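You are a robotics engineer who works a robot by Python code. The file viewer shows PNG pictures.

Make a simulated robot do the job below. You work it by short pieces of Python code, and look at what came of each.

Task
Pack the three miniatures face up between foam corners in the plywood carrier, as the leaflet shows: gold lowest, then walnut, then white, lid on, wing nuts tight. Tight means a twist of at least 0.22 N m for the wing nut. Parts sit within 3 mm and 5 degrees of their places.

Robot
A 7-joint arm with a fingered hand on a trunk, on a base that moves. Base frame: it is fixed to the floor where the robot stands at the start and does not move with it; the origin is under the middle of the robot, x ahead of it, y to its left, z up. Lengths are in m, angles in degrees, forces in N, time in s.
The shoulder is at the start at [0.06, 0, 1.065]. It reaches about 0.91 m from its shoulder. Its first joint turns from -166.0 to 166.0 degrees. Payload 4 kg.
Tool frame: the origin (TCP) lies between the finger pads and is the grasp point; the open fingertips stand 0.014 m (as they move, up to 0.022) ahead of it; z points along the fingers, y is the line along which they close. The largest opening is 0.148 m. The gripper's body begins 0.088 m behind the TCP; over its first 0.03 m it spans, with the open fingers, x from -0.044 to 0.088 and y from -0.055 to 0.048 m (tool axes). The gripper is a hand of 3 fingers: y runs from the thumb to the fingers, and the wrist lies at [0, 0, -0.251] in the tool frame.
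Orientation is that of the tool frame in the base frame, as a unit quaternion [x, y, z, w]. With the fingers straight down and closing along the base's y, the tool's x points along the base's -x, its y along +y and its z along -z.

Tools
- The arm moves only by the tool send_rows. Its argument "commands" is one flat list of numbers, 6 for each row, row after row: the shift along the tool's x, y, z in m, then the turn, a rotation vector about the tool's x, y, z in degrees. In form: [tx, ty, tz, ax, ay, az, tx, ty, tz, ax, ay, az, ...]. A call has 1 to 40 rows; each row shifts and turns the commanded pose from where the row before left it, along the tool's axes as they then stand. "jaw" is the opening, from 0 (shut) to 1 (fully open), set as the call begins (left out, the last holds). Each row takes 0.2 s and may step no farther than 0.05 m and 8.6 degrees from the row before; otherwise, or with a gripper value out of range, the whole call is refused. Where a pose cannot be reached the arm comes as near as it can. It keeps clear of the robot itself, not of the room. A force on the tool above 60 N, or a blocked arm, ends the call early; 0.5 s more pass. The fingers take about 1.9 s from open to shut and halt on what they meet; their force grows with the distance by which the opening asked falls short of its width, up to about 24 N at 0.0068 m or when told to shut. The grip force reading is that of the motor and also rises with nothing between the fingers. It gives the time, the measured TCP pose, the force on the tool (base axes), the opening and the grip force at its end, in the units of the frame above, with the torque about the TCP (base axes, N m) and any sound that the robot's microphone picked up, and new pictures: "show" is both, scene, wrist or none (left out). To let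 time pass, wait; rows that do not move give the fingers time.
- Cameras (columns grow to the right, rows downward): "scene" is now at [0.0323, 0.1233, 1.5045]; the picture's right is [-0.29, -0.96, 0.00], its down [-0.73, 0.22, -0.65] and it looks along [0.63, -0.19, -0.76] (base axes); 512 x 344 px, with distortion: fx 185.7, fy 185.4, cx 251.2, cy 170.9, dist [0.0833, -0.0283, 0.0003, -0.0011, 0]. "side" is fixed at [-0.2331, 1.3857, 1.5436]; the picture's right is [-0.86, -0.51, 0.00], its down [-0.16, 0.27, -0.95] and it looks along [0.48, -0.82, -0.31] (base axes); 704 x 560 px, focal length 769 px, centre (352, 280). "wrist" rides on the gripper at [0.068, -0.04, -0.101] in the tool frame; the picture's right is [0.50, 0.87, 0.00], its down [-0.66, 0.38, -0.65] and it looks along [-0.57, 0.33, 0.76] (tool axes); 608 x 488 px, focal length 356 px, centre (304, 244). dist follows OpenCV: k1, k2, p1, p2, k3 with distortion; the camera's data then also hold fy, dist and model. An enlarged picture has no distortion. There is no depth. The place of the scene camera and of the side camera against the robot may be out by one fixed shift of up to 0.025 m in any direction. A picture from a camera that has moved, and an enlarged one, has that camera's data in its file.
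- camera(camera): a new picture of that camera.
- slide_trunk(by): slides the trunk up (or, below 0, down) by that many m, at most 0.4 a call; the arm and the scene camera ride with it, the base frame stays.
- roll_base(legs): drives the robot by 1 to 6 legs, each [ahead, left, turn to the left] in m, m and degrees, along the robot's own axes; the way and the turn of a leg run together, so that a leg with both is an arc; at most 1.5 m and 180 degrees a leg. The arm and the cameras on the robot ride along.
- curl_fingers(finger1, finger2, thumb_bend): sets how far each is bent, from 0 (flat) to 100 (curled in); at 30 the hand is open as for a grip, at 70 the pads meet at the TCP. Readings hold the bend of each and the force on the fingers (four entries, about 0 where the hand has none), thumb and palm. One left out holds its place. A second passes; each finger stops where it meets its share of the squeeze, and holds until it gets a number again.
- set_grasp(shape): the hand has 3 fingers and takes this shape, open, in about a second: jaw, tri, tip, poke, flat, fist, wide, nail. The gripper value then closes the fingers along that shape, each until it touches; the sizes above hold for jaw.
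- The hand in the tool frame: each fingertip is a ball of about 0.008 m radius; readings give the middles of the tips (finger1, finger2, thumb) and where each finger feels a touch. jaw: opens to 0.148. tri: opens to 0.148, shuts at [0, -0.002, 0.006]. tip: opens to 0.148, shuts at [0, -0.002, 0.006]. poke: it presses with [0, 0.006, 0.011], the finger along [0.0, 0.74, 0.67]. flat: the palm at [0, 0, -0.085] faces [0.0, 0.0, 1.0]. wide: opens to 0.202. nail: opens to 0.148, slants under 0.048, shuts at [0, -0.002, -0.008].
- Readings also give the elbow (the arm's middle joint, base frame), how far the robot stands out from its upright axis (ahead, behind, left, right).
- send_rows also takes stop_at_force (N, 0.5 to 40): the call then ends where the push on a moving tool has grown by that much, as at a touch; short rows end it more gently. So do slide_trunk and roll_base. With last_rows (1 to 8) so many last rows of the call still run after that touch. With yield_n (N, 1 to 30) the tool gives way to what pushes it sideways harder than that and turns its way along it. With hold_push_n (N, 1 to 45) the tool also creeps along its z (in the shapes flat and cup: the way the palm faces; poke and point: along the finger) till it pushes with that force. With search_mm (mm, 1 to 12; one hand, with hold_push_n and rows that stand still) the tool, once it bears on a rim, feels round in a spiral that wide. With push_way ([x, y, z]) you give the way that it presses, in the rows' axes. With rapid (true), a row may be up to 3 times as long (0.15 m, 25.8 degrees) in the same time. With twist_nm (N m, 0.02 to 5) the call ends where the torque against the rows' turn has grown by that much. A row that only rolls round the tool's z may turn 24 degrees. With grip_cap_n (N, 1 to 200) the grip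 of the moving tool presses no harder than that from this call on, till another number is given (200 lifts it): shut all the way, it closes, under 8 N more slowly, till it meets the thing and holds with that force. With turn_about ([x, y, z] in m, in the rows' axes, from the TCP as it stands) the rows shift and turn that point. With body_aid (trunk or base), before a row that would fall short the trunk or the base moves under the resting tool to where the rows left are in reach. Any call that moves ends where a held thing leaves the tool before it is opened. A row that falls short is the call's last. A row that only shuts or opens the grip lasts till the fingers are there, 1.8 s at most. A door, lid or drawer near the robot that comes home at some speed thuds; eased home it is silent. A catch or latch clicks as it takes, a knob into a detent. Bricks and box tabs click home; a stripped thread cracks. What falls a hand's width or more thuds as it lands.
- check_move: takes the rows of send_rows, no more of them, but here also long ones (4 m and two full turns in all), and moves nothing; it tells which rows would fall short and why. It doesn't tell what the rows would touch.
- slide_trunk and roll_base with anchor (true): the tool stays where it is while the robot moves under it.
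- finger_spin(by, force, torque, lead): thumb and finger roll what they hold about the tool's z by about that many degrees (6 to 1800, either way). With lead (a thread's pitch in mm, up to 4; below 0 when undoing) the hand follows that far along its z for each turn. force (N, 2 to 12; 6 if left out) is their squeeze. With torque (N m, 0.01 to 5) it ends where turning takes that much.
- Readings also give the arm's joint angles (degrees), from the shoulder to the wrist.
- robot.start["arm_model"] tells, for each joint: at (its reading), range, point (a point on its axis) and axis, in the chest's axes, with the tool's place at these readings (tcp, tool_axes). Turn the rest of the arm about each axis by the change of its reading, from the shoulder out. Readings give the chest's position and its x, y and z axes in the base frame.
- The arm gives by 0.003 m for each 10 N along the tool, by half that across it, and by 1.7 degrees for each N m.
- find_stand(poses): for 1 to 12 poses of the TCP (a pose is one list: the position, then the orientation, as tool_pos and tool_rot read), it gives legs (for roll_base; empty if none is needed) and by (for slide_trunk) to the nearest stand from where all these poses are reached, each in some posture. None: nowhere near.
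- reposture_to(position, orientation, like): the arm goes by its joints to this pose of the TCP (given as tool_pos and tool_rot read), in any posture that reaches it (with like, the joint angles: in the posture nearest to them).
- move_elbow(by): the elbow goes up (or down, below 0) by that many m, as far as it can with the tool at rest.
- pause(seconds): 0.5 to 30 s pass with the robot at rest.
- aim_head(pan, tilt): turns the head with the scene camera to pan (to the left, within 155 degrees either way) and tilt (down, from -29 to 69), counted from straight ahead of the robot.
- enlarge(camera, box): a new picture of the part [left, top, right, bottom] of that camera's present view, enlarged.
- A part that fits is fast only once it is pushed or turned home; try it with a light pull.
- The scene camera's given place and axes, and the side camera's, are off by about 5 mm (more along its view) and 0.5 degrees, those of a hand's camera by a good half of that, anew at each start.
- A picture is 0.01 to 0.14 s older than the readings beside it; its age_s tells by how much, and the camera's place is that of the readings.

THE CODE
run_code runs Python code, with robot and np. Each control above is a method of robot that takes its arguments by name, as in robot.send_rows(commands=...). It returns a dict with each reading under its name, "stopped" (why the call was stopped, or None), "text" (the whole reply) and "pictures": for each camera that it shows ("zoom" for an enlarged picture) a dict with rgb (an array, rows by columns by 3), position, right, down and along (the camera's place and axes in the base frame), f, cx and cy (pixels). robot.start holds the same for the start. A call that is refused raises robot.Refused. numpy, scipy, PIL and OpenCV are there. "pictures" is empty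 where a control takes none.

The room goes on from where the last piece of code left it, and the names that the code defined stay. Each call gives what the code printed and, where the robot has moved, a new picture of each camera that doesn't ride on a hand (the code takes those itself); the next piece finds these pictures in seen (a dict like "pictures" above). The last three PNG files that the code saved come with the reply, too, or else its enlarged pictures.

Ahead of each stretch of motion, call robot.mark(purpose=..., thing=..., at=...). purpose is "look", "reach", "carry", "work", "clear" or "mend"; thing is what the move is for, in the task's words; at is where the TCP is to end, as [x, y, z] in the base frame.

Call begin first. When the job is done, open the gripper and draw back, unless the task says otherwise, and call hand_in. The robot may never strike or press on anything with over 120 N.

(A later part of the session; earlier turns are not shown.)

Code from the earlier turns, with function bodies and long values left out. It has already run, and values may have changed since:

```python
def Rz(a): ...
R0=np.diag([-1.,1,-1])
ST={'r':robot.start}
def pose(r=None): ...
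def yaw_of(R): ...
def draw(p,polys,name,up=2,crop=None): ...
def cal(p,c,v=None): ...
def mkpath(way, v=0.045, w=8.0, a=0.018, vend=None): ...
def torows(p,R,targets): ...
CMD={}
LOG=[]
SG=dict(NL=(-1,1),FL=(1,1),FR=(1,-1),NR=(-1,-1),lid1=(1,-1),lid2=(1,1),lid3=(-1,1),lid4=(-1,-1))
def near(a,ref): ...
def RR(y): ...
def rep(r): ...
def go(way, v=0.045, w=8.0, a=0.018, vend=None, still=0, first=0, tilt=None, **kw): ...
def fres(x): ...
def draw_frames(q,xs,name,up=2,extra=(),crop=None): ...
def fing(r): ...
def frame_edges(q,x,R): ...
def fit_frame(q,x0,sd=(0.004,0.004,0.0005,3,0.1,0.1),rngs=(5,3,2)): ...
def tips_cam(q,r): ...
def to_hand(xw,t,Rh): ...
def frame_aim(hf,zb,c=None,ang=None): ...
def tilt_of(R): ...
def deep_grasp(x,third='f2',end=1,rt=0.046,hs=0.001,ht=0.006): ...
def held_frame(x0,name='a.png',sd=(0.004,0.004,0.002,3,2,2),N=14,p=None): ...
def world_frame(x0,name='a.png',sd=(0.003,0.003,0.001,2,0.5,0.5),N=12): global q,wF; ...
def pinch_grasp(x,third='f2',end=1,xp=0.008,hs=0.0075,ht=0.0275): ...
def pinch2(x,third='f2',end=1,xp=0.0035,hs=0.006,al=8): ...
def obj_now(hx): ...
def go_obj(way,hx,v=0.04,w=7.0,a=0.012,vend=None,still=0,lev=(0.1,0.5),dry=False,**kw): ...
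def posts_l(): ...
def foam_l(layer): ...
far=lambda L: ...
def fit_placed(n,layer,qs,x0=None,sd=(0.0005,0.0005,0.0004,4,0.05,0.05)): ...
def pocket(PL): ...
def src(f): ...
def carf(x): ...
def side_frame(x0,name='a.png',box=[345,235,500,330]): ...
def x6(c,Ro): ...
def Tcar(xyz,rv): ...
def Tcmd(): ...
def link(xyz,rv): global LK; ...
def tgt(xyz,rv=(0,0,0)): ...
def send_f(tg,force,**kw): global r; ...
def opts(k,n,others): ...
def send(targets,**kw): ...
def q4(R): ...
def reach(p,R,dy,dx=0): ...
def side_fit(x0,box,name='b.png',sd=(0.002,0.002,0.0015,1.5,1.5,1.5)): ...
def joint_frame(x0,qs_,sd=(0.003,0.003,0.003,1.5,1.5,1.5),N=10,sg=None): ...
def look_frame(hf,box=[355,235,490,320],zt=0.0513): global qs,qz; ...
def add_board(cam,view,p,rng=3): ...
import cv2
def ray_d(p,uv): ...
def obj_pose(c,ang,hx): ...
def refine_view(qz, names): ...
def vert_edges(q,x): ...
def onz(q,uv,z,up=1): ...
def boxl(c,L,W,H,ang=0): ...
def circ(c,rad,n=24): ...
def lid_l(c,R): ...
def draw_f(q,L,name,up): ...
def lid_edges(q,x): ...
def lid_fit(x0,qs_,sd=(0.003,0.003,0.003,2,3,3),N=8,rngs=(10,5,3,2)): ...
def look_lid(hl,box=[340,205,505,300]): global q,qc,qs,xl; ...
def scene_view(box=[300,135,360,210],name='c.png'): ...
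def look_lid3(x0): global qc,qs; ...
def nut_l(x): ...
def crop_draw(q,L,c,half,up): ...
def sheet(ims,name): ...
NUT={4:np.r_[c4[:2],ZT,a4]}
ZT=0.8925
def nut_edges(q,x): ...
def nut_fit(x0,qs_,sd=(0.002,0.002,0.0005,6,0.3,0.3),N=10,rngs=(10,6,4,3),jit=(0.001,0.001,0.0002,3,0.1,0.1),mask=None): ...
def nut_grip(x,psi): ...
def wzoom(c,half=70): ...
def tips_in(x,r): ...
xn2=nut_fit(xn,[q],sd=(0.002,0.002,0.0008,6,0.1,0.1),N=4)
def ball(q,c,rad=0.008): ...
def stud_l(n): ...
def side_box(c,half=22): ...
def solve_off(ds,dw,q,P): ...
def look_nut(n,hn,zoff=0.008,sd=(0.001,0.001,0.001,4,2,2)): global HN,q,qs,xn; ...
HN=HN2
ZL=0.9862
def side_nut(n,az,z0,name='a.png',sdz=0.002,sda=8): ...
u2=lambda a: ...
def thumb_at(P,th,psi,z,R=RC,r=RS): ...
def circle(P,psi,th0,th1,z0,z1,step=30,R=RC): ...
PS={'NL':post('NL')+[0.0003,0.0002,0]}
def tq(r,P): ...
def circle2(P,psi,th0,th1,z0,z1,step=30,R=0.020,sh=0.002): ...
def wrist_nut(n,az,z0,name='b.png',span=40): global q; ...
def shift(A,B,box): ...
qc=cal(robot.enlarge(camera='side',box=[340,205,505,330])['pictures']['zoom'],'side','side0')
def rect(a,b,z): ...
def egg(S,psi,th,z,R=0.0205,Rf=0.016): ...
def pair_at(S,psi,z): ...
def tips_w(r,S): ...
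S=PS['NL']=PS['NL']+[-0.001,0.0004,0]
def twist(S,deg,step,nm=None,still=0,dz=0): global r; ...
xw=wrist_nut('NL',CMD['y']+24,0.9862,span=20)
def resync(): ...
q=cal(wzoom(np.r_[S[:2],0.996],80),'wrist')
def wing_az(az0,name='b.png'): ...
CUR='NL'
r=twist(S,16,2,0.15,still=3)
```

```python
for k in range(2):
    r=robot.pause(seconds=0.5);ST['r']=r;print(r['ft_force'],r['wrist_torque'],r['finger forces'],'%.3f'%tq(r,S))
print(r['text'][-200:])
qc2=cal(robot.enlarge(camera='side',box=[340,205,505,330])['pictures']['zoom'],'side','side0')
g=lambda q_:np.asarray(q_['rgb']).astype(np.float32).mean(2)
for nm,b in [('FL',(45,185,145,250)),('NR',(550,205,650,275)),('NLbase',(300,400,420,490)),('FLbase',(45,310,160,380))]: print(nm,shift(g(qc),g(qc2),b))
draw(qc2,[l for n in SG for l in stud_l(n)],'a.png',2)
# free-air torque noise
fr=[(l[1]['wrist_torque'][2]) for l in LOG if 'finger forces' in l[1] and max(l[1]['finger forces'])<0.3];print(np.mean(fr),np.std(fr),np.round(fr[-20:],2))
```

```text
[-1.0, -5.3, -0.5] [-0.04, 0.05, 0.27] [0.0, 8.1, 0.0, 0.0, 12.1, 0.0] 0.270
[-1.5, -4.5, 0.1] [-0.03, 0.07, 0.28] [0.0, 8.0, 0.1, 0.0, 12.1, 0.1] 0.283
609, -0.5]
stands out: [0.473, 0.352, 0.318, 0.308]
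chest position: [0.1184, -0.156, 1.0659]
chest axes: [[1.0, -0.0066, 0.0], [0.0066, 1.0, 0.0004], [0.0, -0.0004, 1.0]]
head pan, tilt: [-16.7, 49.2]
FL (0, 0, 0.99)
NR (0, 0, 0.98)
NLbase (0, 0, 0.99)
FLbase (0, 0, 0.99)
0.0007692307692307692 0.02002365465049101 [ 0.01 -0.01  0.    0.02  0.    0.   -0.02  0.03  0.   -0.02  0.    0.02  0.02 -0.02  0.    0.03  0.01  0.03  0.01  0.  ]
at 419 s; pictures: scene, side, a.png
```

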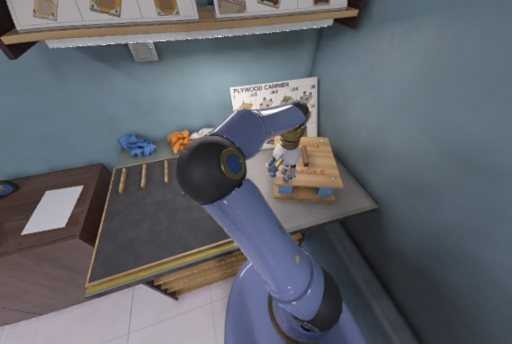

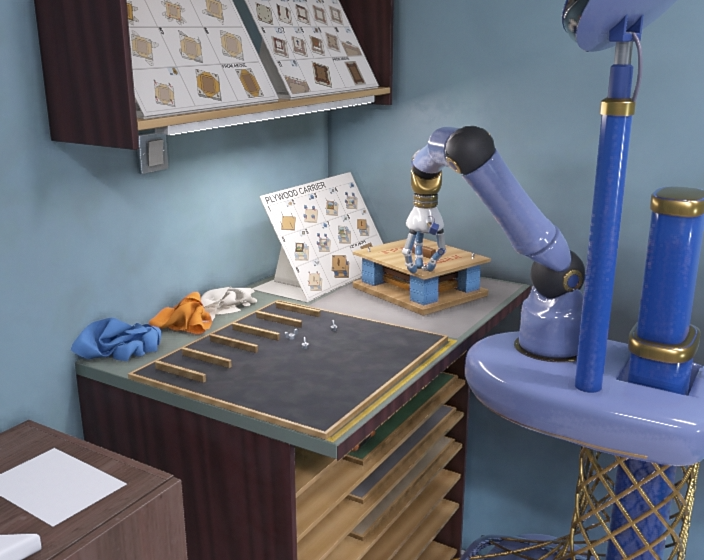

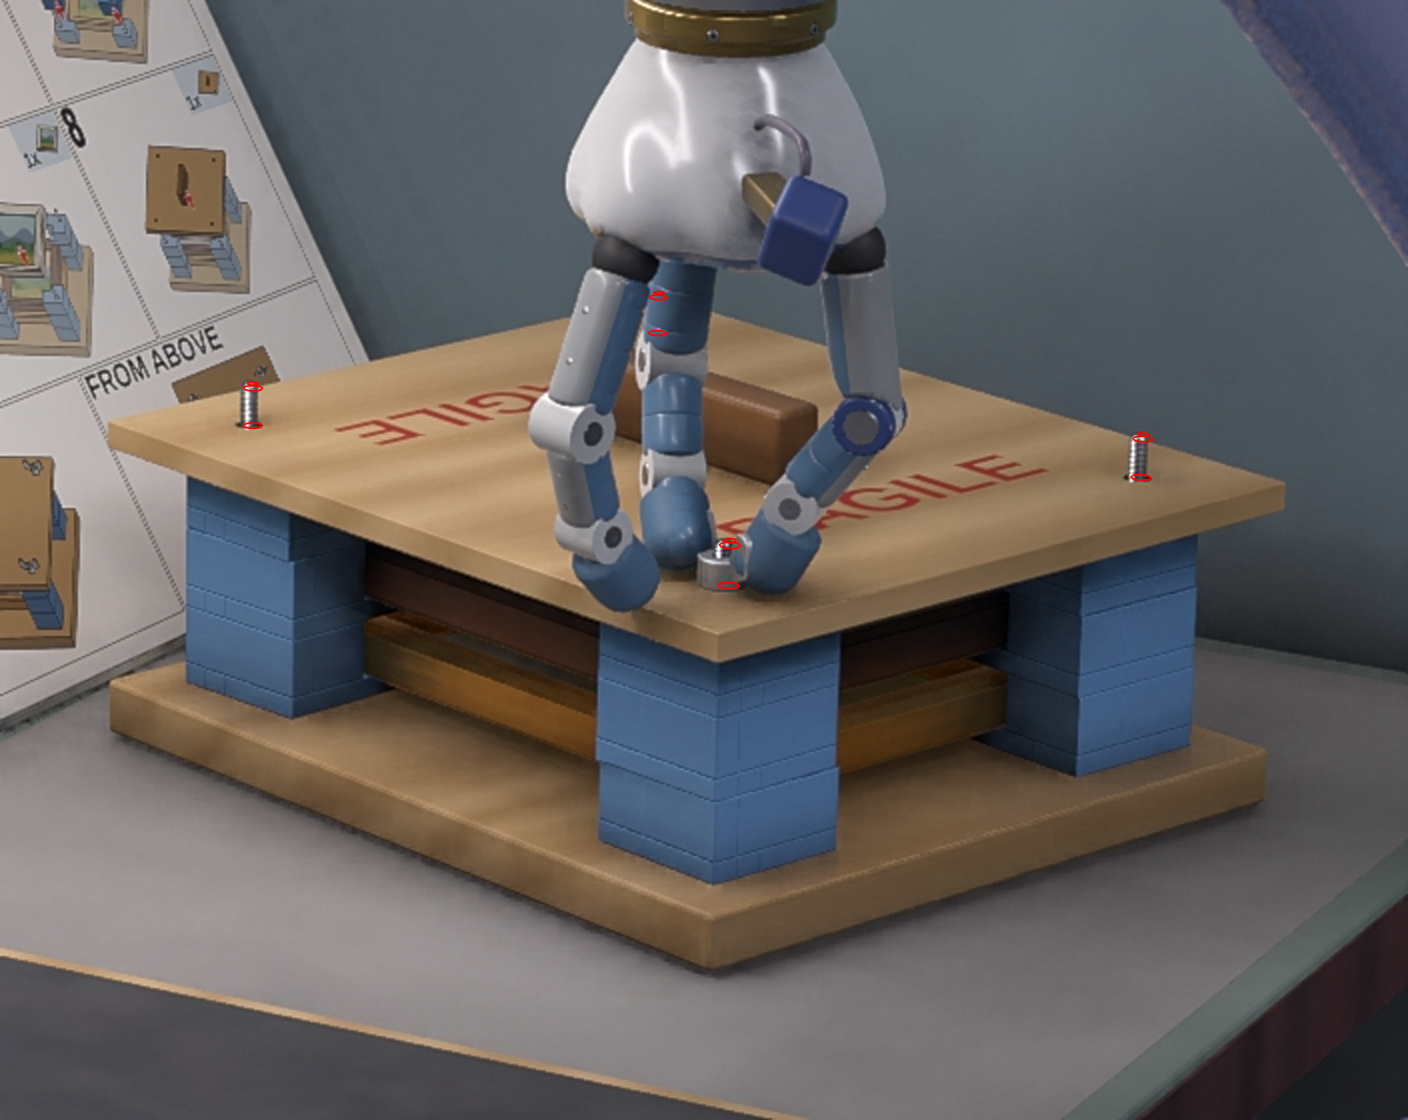

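```python
def tq_f(r,S):
    p,R=pose(r);out=0
    for i,k in((1,1),(2,4)):
        t=r['touch'][i]
        if t is None: continue
        w=p+R@np.array(t)-S;out+=r['finger forces'][k]*np.hypot(*w[:2])
    return out
print(tq_f(r,S))
r=twist(S,18,3,0.16,still=2);print('by fingers %.3f'%tq_f(r,S))
r=robot.pause(seconds=0.5);ST['r']=r;print(r['ft_force'],r['wrist_torque'],r['finger forces'],'%.3f'%tq(r,S))
xb=wing_az(-50)
```

```text
0.270802113096971
t 421.2 stop None p [ 0.5414 -0.2617  1.0042] err [-0.3  0.3 -0.4] rot [ 0.18 -0.35  0.43] F [-1.3, -5.7, -2.3] T [-0.05, 0.11, 0.35] gap 0.0263 ff [0.0, 9.7, 0.0, 0.0, 13.8, 0.1]
bend [57.0, 68.0, 68.0] r [0.0317, 0.0139, 0.0145] [[0.0274, 0.0159, 0.0052], [-0.0049, 0.013, 0.0057], [0.0, -0.0145, 0.007]] ff [0.0, 9.7, 0.0, 0.0, 13.8, 0.1] [None, [-0.0149, 0.0116, 0.0], [0.0035, -0.011, 0.0075]]
tips rel stud [[ 23.2  28.9  12.7]
 [ 15.4  -2.6  12.4]
 [-11.    6.5  10.9]] R [37.1 15.7 12.7] az [ 51.  -9. 149.]
turned 18 psi -99.2 torque about stud 0.337
by fingers 0.331
[-1.3, -6.2, -4.2] [-0.05, 0.06, 0.32] [0.0, 9.5, 0.1, 0.0, 13.9, 0.1] 0.305
wrist nut 39 [1.12 0.54 1.1 ] -51.9
at 422 s; pictures: scene, side, b.png
```

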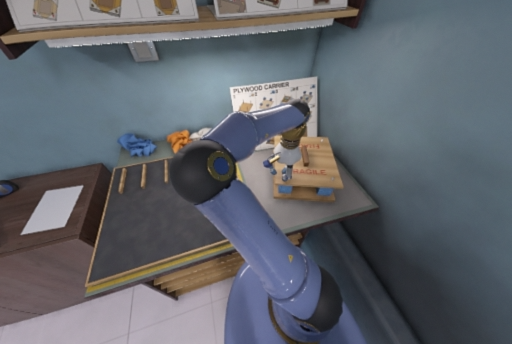

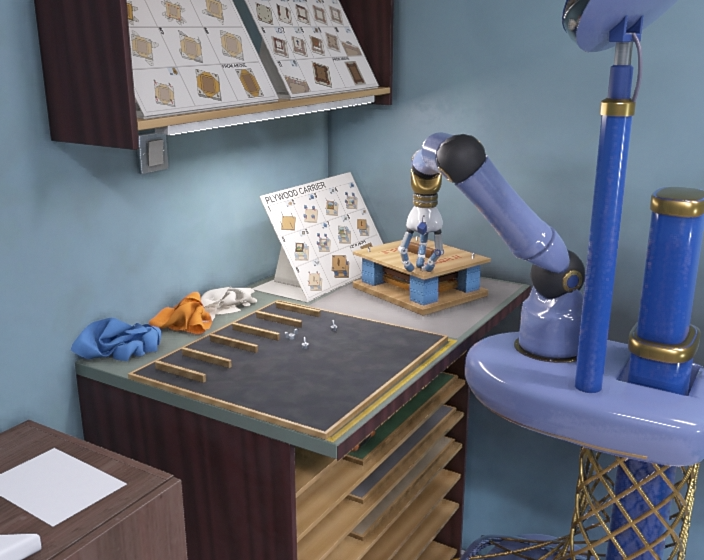

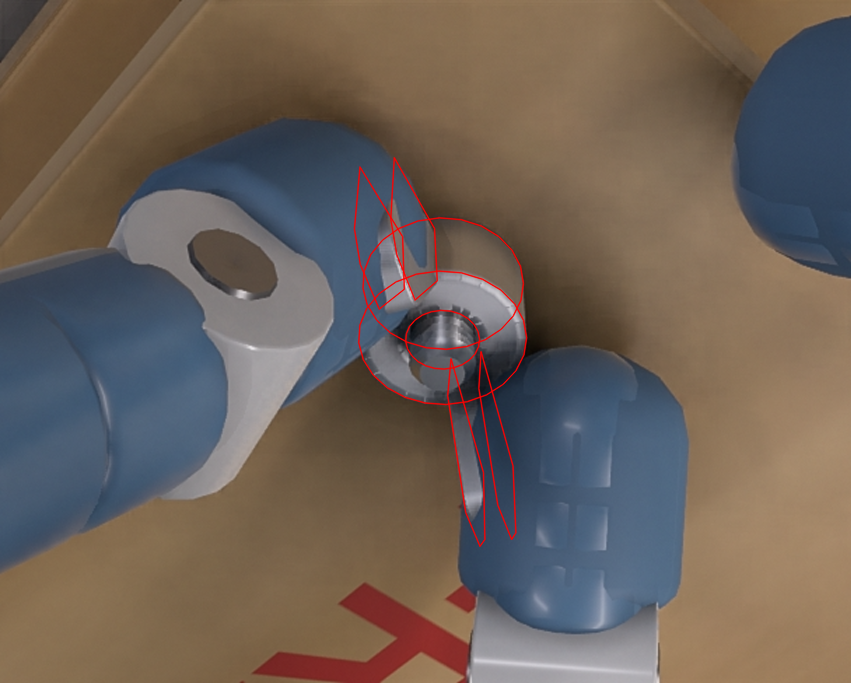

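```python
print(NUT,ZT)
def far_nut(x0):
    c=np.r_[x0[:2],ZT+0.008]
    q1=cal(robot.enlarge(camera='side',box=side_box(c,20))['pictures']['zoom'],'side','side0')
    ps=robot.camera(camera='scene')['pictures']['scene']
    pc=cal(ps,'scene');X=c-pc['position'];xy=np.array([[X@pc['right'],X@pc['down'],X@pc['along']]]);uv=cv2.projectPoints(xy,np.zeros(3),np.zeros(3),np.array([[185.7,0,251.2],[0,185.4,170.9],[0,0,1]]),np.array([0.0833,-0.0283,0.0003,-0.0011,0]))[0].ravel()
    q2=cal(robot.enlarge(camera='scene',box=[int(uv[0]-24),int(uv[1]-16),int(uv[0]+24),int(uv[1]+16)])['pictures']['zoom'],'scene')
    x=nut_fit(x0,[q1,q2],sd=(0.003,0.003,0.0003,6,0.2,0.2),N=10,rngs=(16,10,6,4),jit=(0.0015,0.0015,0.0001,3,0,0))
    draw(q1,nut_l(x),'a.png',1.3);draw(q2,nut_l(x),'b.png',1.6);return x
NUT[3]=far_nut([0.647,-0.013,ZT,129])
```

```text
{4: array([  0.4346,  -0.0849,   0.8925, -44.9991]), 1: array([ 0.7031,  0.0797,  0.8925, 73.5523]), 2: array([  0.6461,   0.1082,   0.8925, 128.1333])} 0.8925
nut [646.6  -11.89 892.49] [130.1  -0.1   0. ] 61 / 218
at 422 s; pictures: a.png, b.png
```

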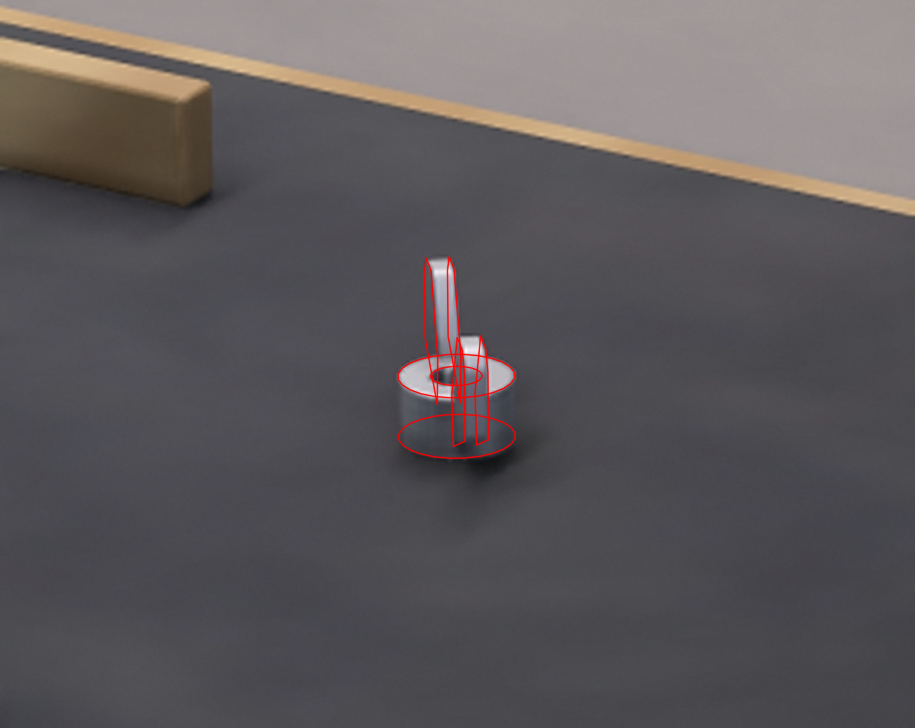

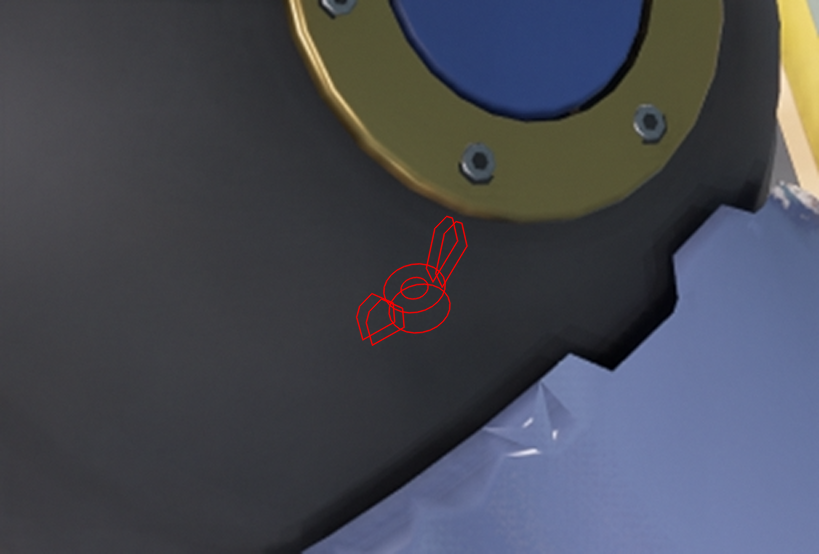

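```python
def off_and_to(S,dest,psi1,via,jaw=0.18,back=(7,15)):
    y0=CMD['y'];p0=CMD['p'].copy();S0=np.r_[S[:2],0]
    pre=[(S0+Rz(b)@(p0-S0)+[0,0,dz],y0+b) for b,dz in zip(back,(0.0,0.002))]
    pa,ya=pre[-1];way=[(*pa,ya),(pa[0],pa[1],1.045,ya+np.clip(psi1-ya,-4,4),0.016)]+[(*v,ya+(psi1-ya)*k,b) for v,k,b in via]+[(dest[0],dest[1],dest[2]+0.03,psi1,0.04),(*dest,psi1)]
    tg=pre+mkpath(way,0.045,8.0,0.018)
    txt=robot.check_move(commands=torows(CMD['p'],CMD['R'],tg[:40]))['text'];print(len(tg),txt[:200])
    assert txt.startswith('every row')
    robot.mark(purpose='clear',thing='wing nut',at=[float(pa[0]),float(pa[1]),1.04])
    return tg
psi=NUT[3][3]+180-30-360;dest=nut_grip(NUT[3],psi)+[0,0,0.03];print(psi,dest)
tg=off_and_to(S,dest,psi,[((0.59,-0.15,1.045),0.6,0.06)])
print(np.round([np.r_[t[0],t[1]] for t in tg],3))
```

```text
-79.85076932616039 [ 0.6572 -0.0245  0.9405]
14 every row is in reach
fingertips at the last pose, as now bent (base frame): [[0.669, 0.008, 0.937], [0.672, -0.025, 0.937], [0.644, -0.025, 0.935]]
[[  0.541  -0.262   1.005 -92.189]
 [  0.54   -0.261   1.007 -84.189]
 [  0.54   -0.261   1.014 -83.392]
 [  0.541  -0.261   1.034 -81.314]
 [  0.544  -0.252   1.044 -80.37 ]
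 [  0.555  -0.23    1.045 -80.585]
 [  0.57   -0.194   1.045 -81.018]
 [  0.588  -0.157   1.039 -81.247]
 [  0.605  -0.122   1.027 -81.139]
 [  0.623  -0.089   1.009 -80.74 ]
 [  0.64   -0.056   0.989 -80.292]
 [  0.653  -0.032   0.968 -79.96 ]
 [  0.657  -0.025   0.948 -79.854]
 [  0.657  -0.025   0.94  -79.851]]
at 422 s; pictures: scene, side
```

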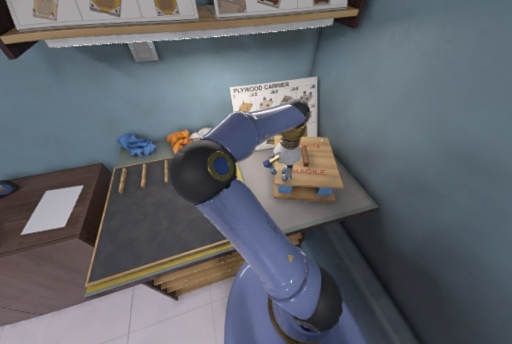

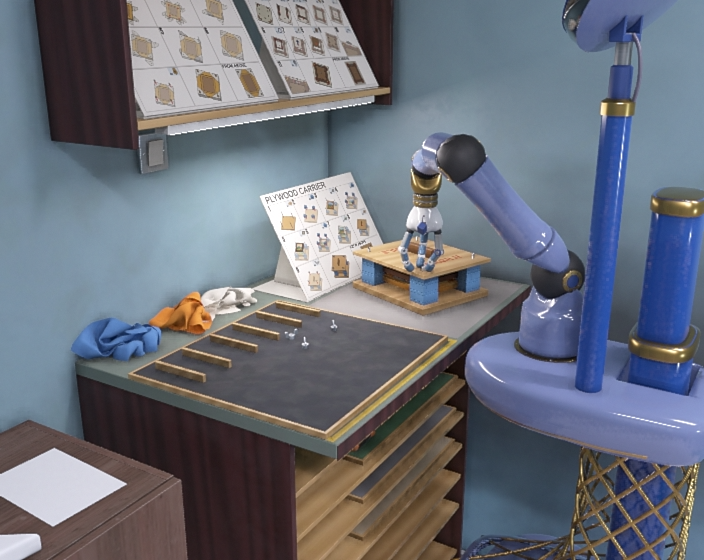

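```python
def release(S,jaw=0.18,back=(7,14,19)):
    y0=CMD['y'];p0=CMD['p'].copy();S0=np.r_[S[:2],0]
    pre=[(S0+Rz(b)@(p0-S0)+[0,0,dz],y0+b) for b,dz in zip(back,(0.0,0.0005,0.002))]
    robot.mark(purpose='clear',thing='wing nut',at=[float(v) for v in pre[-1][0]])
    r=send(pre,jaw=jaw,grip_cap_n=10);rep(r);fing(r);return r
def to_nut(dest,psi1,via):
    pa,ya=CMD['p'],CMD['y'];way=[(pa[0],pa[1],1.045,ya+np.clip(psi1-ya,-4,4),0.016)]+[(*v,ya+(psi1-ya)*k,b) for v,k,b in via]+[(dest[0],dest[1],dest[2]+0.03,psi1,0.04),(*dest,psi1)]
    robot.mark(purpose='reach',thing='wing nut',at=[float(v) for v in dest-[0,0,0.03]])
    return go(way,still=1)
r=release(S)
if max(r['finger forces'])<4:
    r=to_nut(dest,psi,[((0.59,-0.15,1.045),0.6,0.06)]);fing(r)
    q=cal(wzoom(NUT[3][:3]+[0,0,0.008],70),'wrist');xn=nut_fit(NUT[3][:4],[q],sd=(0.003,0.003,0.0004,6,0.2,0.2),N=10,rngs=(24,14,8,4,3),jit=(0.0015,0.0015,0.0001,3,0,0));draw(q,nut_l(xn),'b.png',1.4)
    x1,qs6=side_nut('NL',-52,0.9862,sda=3)
```

```text
t 422.8 stop None p [ 0.5405 -0.2569  1.0052] err [ 0.3  4.2 -1.4] rot [ 0.28 -0.38  0.01] F [-0.6, 0.3, 0.9] T [0.0, 0.0, 0.02] gap 0.0264 ff [0.1, 0.0, 0.1, 0.1, 0.1, 0.1]
bend [55.0, 66.0, 65.0] r [0.036, 0.0186, 0.0197] [[0.0313, 0.0178, 0.0053], [-0.0088, 0.0164, 0.006], [-0.0003, -0.0197, 0.0072]] ff [0.1, 0.0, 0.1, 0.1, 0.1, 0.1] None
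t 425.5 stop None p [ 0.6593 -0.0214  0.9419] err [2.1 3.1 1.4] rot [ 0.2  -0.47 -0.08] F [0.5, 0.9, 0.7] T [0.0, 0.02, 0.01] gap 0.0263 ff [0.0, 0.0, 0.1, 0.1, 0.0, 0.0]
bend [63.0, 63.0, 63.0] r [0.0225, 0.0209, 0.0207] [[0.0195, 0.0112, 0.0062], [-0.0177, 0.0112, 0.0056], [0.0003, -0.0207, 0.006]] ff [0.0, 0.0, 0.1, 0.1, 0.0, 0.0] None
nut [647.93 -11.77 893.85] [129.9   0.    0.1] 81 / 102
nut [ 538.24 -268.22  986.33] [-54.5   0.    0. ] 36 / 113
gap mm 0.13 xy off [1.25 0.09]
at 426 s; pictures: scene, side, b.png, _t.png, a.png
```

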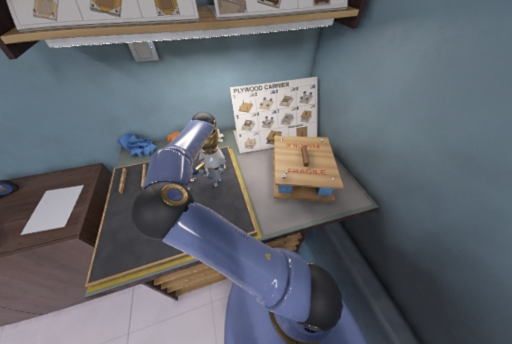

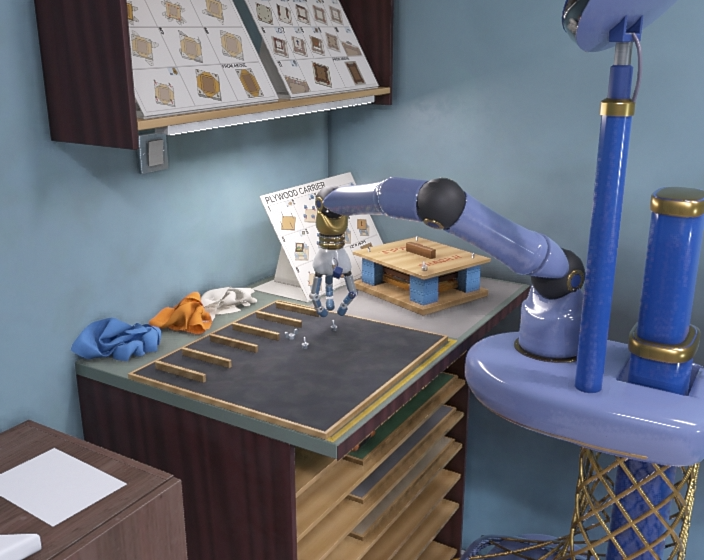

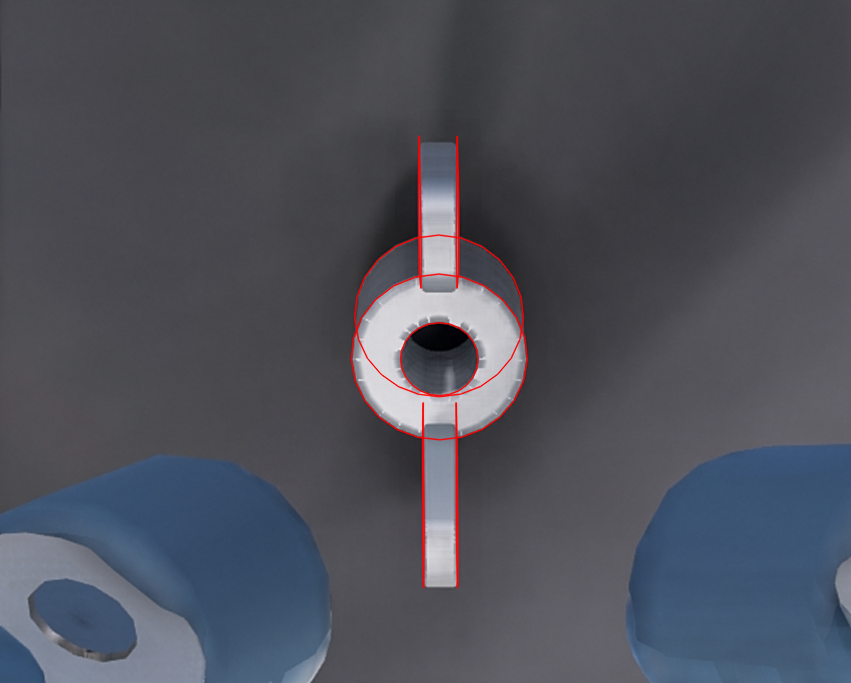

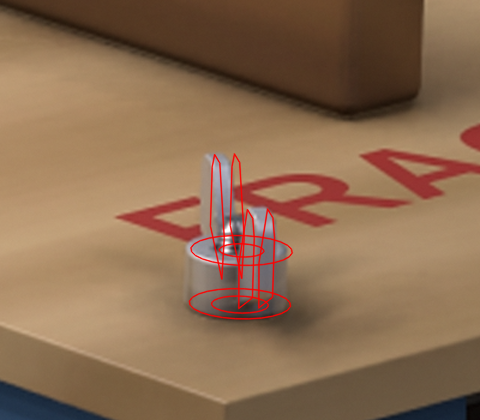

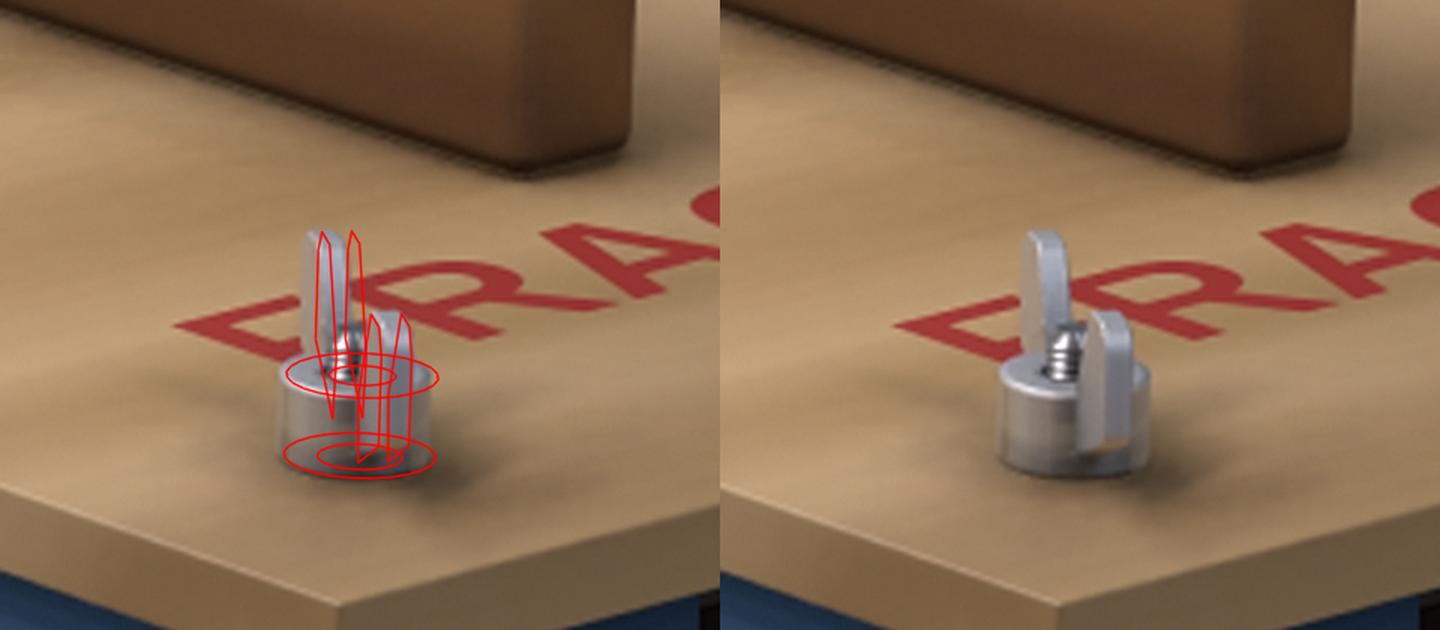

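```python
CMD['p']=CMD['p']+[0.0016,0.0031,0.0007]
def descend(xn,psi):
    global q,xn2,r
    g_=nut_grip(np.r_[xn[:2],ZT+0.0004],psi)
    robot.mark(purpose='reach',thing='wing nut',at=[float(v) for v in g_])
    r=go([(*g_,psi)],a=0.008,still=2)
    q=cal(wzoom(xn[:3]+[0,0,0.008],80),'wrist');xn2=nut_fit(xn[:4],[q],sd=(0.002,0.002,0.001,4,0.2,0.2),N=8,rngs=(24,14,8,4,3),jit=(0.001,0.001,0.0003,2,0,0));draw(q,nut_l(xn2),'b.png',1.4)
    p,R=pose();print('in hand',np.round(to_hand(xn2,p,R@R0)*[1000,1000,1000,1,1,1],1));print(tips_in(xn2,r))
psi=xn[3]+150-360
descend(xn,psi)
```

```text
t 426.8 stop None p [ 0.6577 -0.0249  0.9132] err [-0.8 -0.5  2.3] rot [ 0.2  -0.47 -0.26] F [-0.4, -0.2, 0.0] T [-0.02, -0.02, 0.06] gap 0.0263 ff [0.0, 0.1, 0.0, 0.1, 0.1, 0.0]
nut [646.67 -11.46 894.94] [130.    0.1   0.1] 69 / 93
in hand [ -15.1   -8.8  -18.2 -149.7   -0.5   -0.1]
[[ -6.2 -19.4  12.2]
 [-38.3  -0.6  12.8]
 [ -6.7  17.8  12.1]]
at 427 s; pictures: scene, side, b.png
```

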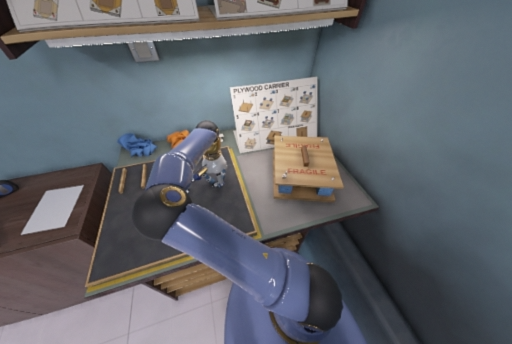

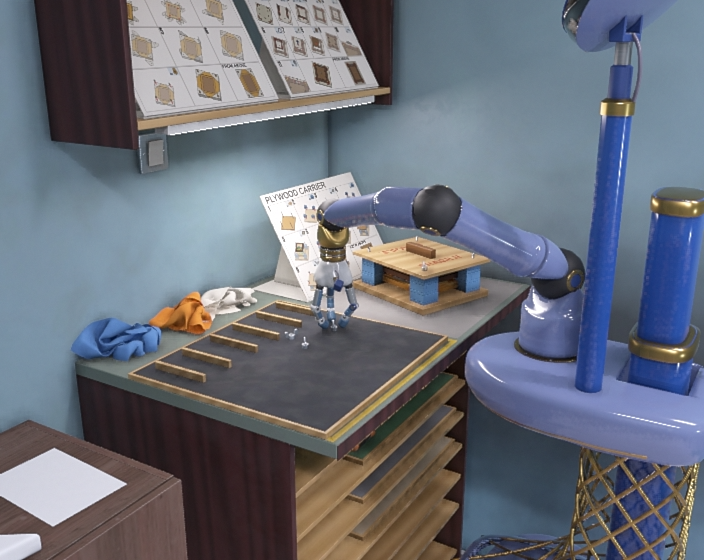

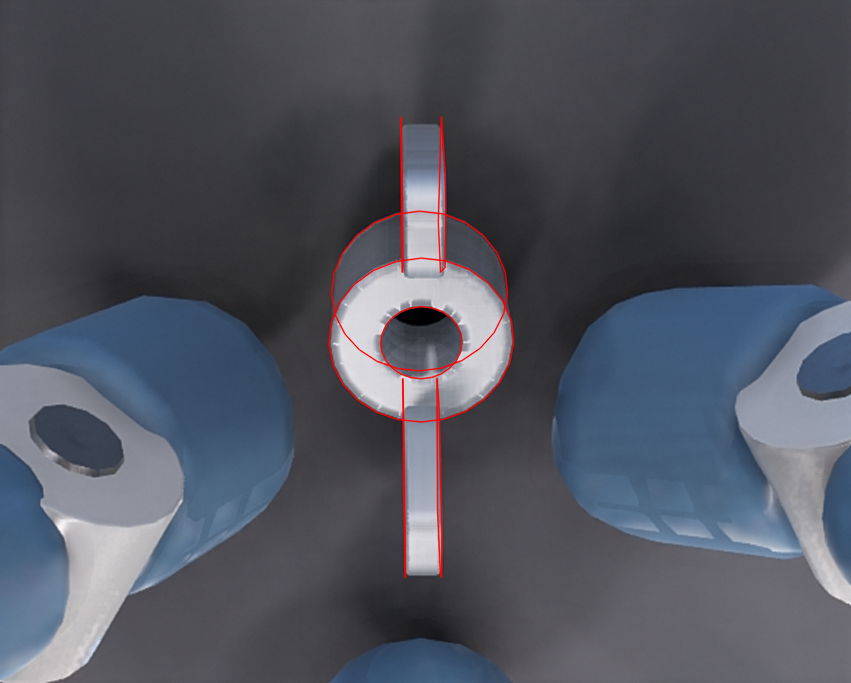

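```python
g_=CMD['p']+[0,0,-0.002]-0.0006*u2(psi+30)
r=send([(g_,psi)]);rep(r)
def pinch():
    global r,q,xn,HN
    r=robot.curl_fingers(finger1=71.6,finger2=70.4,thumb_bend=71.6);ST['r']=r;rep(r);fing(r)
    p,R=pose();x0=np.r_[p+R@R0@[-0.0143,-0.0082,-0.017],CMD['y']+31]
    q=cal(wzoom(x0[:3]+[0,0,0.008],80),'wrist');xn=nut_fit(x0,[q],sd=(0.002,0.002,0.001,5,3,3),N=8,rngs=(24,14,8,4,3),jit=(0.001,0.001,0.0003,2,1,1));draw(q,nut_l(xn),'b.png',1.4)
    HN=to_hand(xn,p,R@R0);print('in hand',np.round(HN*[1000,1000,1000,1,1,1],1));print(tips_in(xn,r))
    qs=cal(robot.enlarge(camera='side',box=side_box(xn[:3]+[0,0,0.008],20))['pictures']['zoom'],'side','side0');draw(qs,nut_l(xn),'a.png',1.3)
pinch()
```

```text
t 427.3 stop None p [ 0.6564 -0.0241  0.9104] err [-1.7 -0.1  1.5] rot [ 0.2  -0.47 -0.26] F [0.0, -0.1, -0.1] T [0.01, -0.03, 0.02] gap 0.0263 ff [0.0, 0.1, 0.1, 0.0, 0.0, 0.1]
t 428.6 stop None p [ 0.6563 -0.024   0.9106] err [-1.8 -0.   1.7] rot [ 0.2  -0.47 -0.26] F [0.2, 0.1, -0.7] T [0.01, 0.0, 0.02] gap 0.0016 ff [1.6, 0.1, 0.1, 0.1, 2.0, 0.0]
bend [68.0, 68.0, 70.0] r [0.0115, 0.0102, 0.0074] [[0.0098, 0.0061, 0.0058], [-0.0088, 0.0052, 0.0059], [0.0, -0.0074, 0.0053]] ff [1.6, 0.1, 0.1, 0.1, 2.0, 0.0] [[0.007, 0.0014, 0.0065], None, [0.0042, -0.0031, 0.0059]]
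nut [645.57 -11.04 894.55] [-42.7   0.3   2.4] 56 / 93
in hand [-14.5  -8.5 -16.   37.6  -2.8   0.6]
[[12.3  8.3 11. ]
 [26.5 -3.7 11. ]
 [11.8 -8.3 10.9]]
at 429 s; pictures: scene, side, b.png, a.png
```

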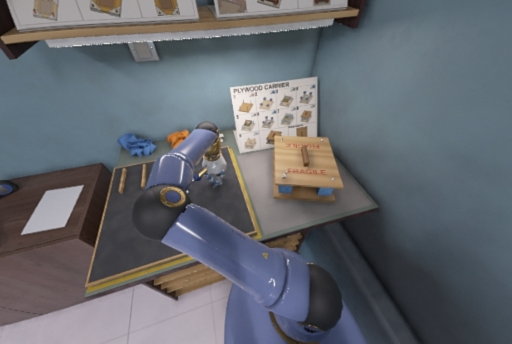

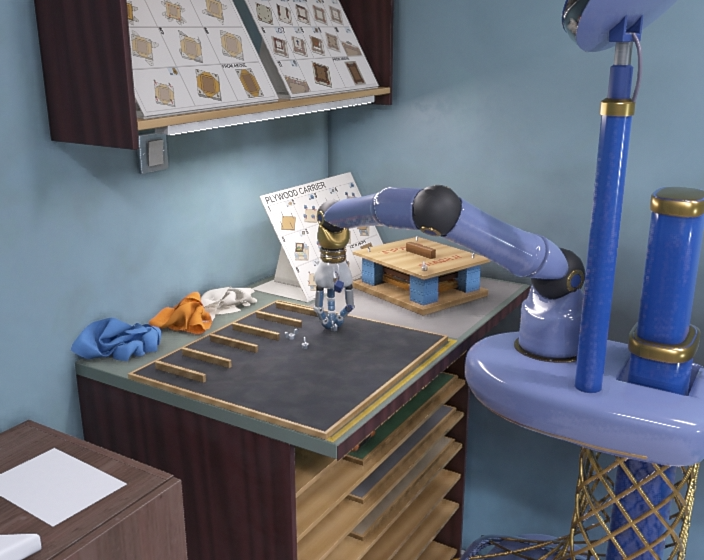

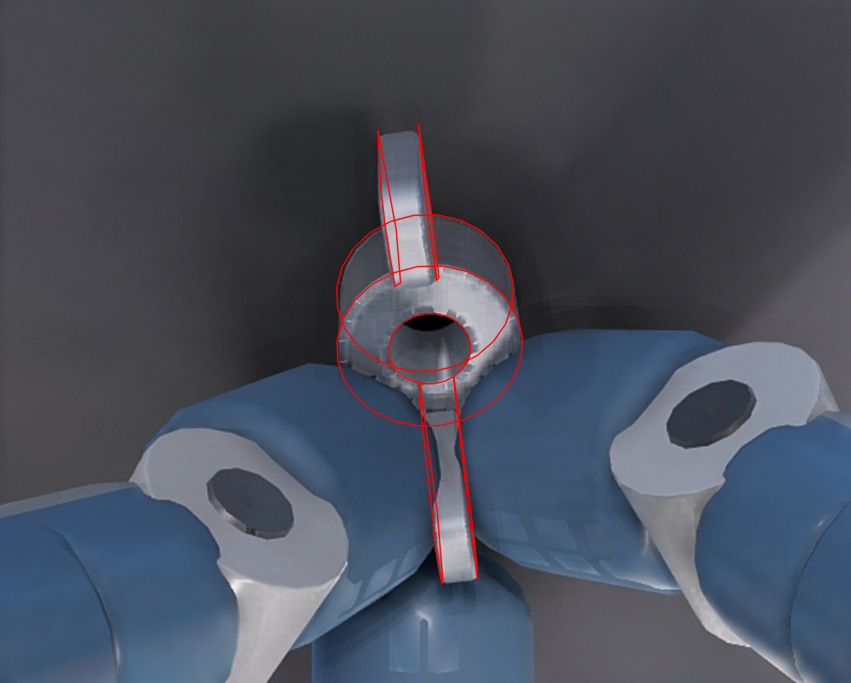

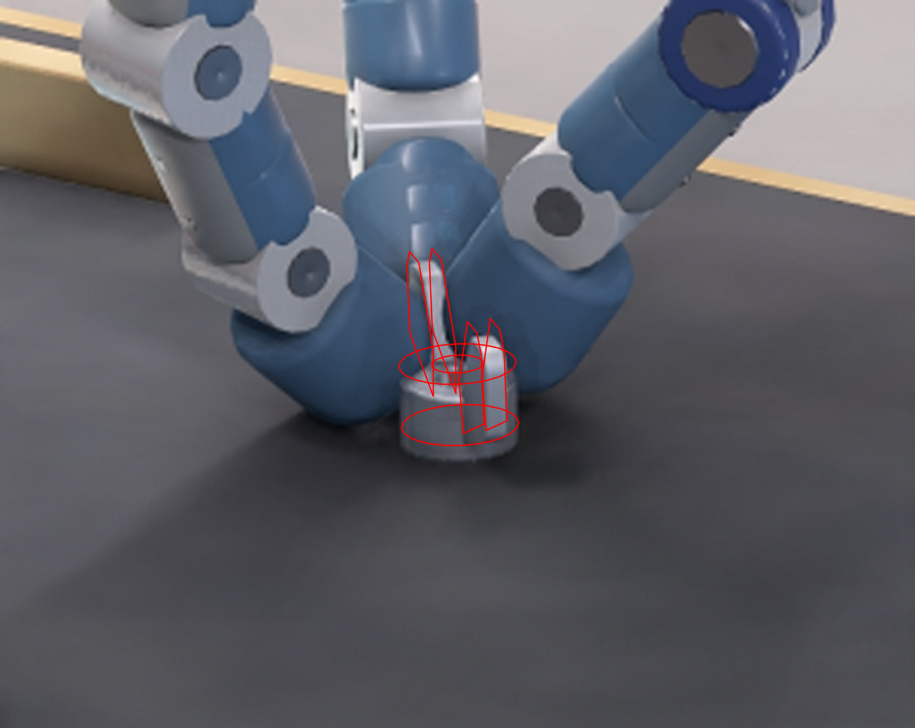

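```python
def held(name='b.png'):
    global q,xn,HN
    p,R=pose();x0=x6(p+R@R0@HN[:3],R@R0@RR(HN))
    q=cal(wzoom(x0[:3]+[0,0,0.008],80),'wrist');xn=nut_fit(x0,[q],sd=(0.002,0.002,0.001,5,3,3),N=8,rngs=(24,14,8,4,3),jit=(0.001,0.001,0.0003,2,1,1));draw(q,nut_l(xn),name,1.4)
    HN=to_hand(xn,p,R@R0);print('in hand',np.round(HN*[1000,1000,1000,1,1,1],1));print(tips_in(xn,ST['r']))
r=robot.pause(seconds=0.5);ST['r']=r;rep(r);fing(r);held()
qs=cal(robot.enlarge(camera='side',box=side_box(xn[:3]+[0,0,0.008],20))['pictures']['zoom'],'side','side0');draw(qs,[],'a.png',1.3)
```

```text
t 429.1 stop None p [ 0.6563 -0.0241  0.9107] err [-1.8 -0.1  1.8] rot [ 0.2  -0.47 -0.26] F [-1.4, -0.1, 0.4] T [0.01, 0.01, 0.0] gap 0.0008 ff [2.7, 0.0, 0.0, 0.0, 3.4, 0.0]
bend [68.0, 69.0, 70.0] r [0.0114, 0.0085, 0.0064] [[0.0096, 0.0061, 0.0074], [-0.0075, 0.0041, 0.0064], [-0.0004, -0.0064, 0.006]] ff [2.7, 0.0, 0.0, 0.0, 3.4, 0.0] [[0.0059, 0.0006, 0.0069], None, [0.0028, -0.0025, 0.0054]]
nut [645.82 -10.98 894.63] [-43.9   1.1   3. ] 56 / 93
in hand [-14.7  -8.3 -16.   36.4  -3.2   1.4]
[[12.1  8.3  9.6]
 [24.6 -3.5 10.9]
 [12.7 -7.8 10.5]]
at 429 s; pictures: scene, side, b.png, a.png
```

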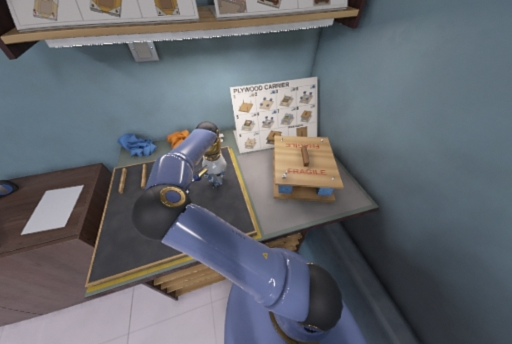

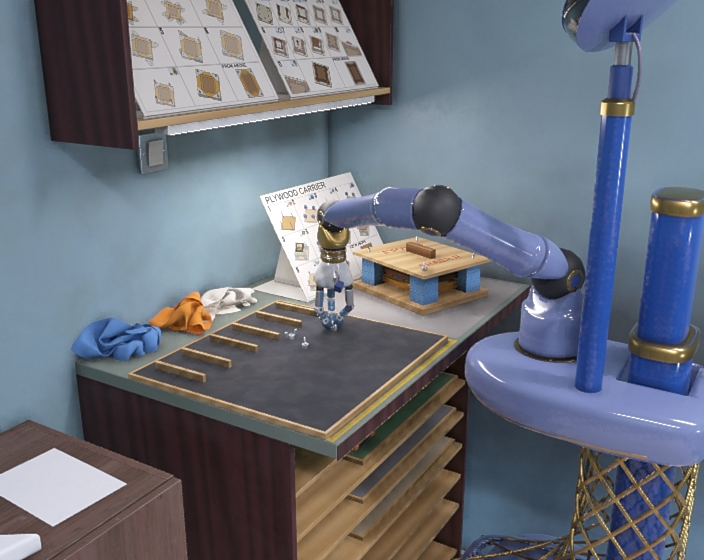

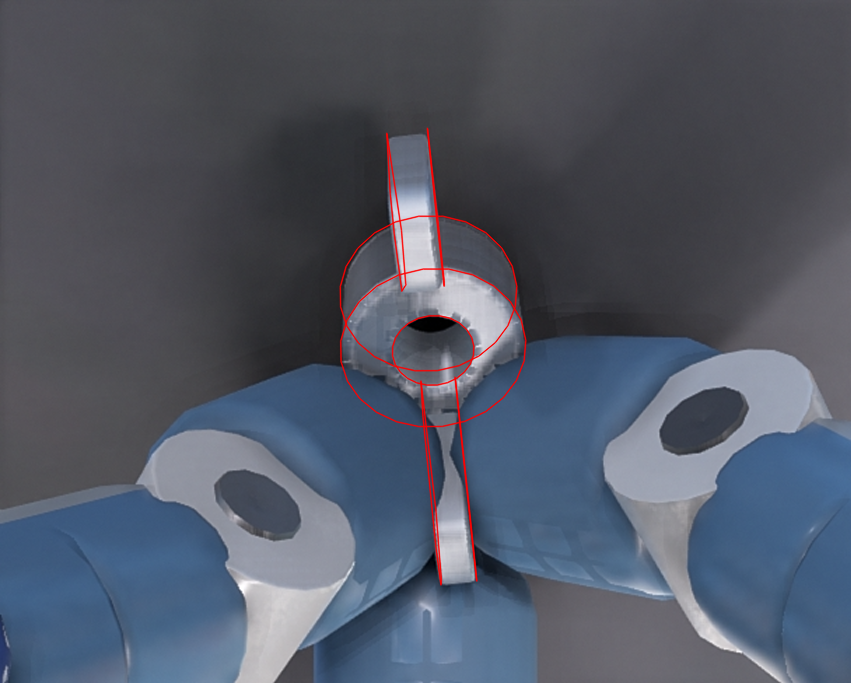

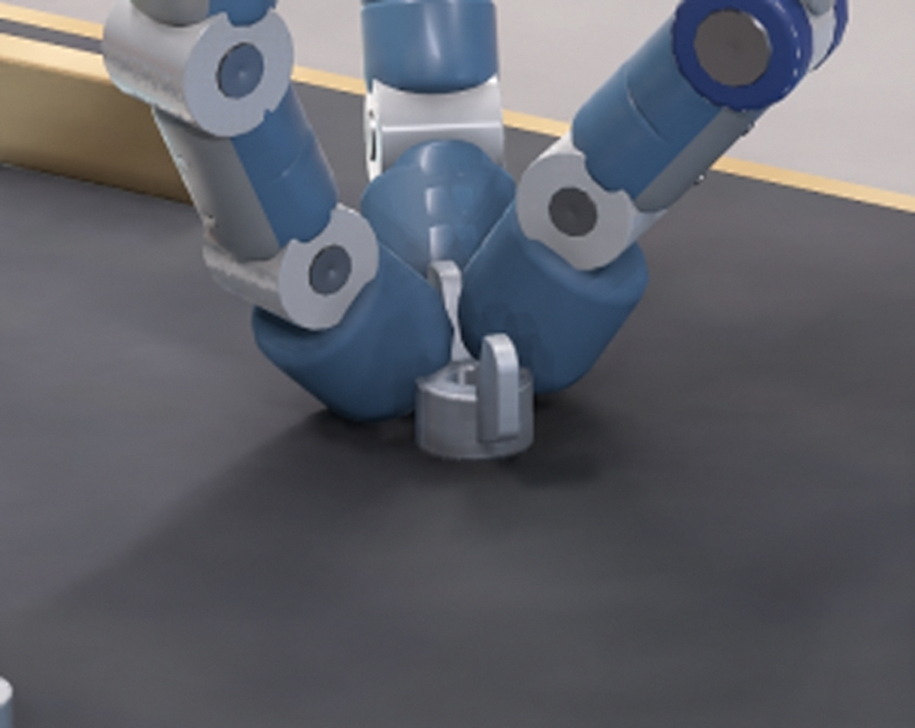

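```python
r=robot.curl_fingers(finger1=72.8,finger2=71.0,thumb_bend=72.4);ST['r']=r;rep(r);fing(r);held()
qs=cal(robot.enlarge(camera='side',box=side_box(xn[:3]+[0,0,0.008],20))['pictures']['zoom'],'side','side0');draw(qs,[],'a.png',1.3)
```

```text
t 430.1 stop None p [ 0.6563 -0.0242  0.9106] err [-1.8 -0.2  1.7] rot [ 0.2  -0.47 -0.26] F [0.4, 0.4, 0.4] T [0.02, -0.01, 0.01] gap 0.0 ff [4.6, 0.0, 0.0, 0.0, 6.5, 0.0]
bend [68.0, 69.0, 70.0] r [0.0108, 0.0085, 0.0058] [[0.009, 0.006, 0.0062], [-0.0075, 0.0041, 0.0064], [0.0, -0.0058, 0.0051]] ff [4.6, 0.0, 0.0, 0.0, 6.5, 0.0] [[0.0057, 0.0006, 0.006], None, [0.0019, -0.0012, 0.0058]]
nut [646.04 -11.69 894.63] [-43.6  -1.1   3.9] 52 / 93
in hand [-14.   -8.2 -15.9  36.6  -4.5  -0.5]
[[12.1  7.6 10.8]
 [24.2 -3.7 10.3]
 [12.2 -7.2 10.8]]
at 430 s; pictures: scene, side, b.png, a.png
```

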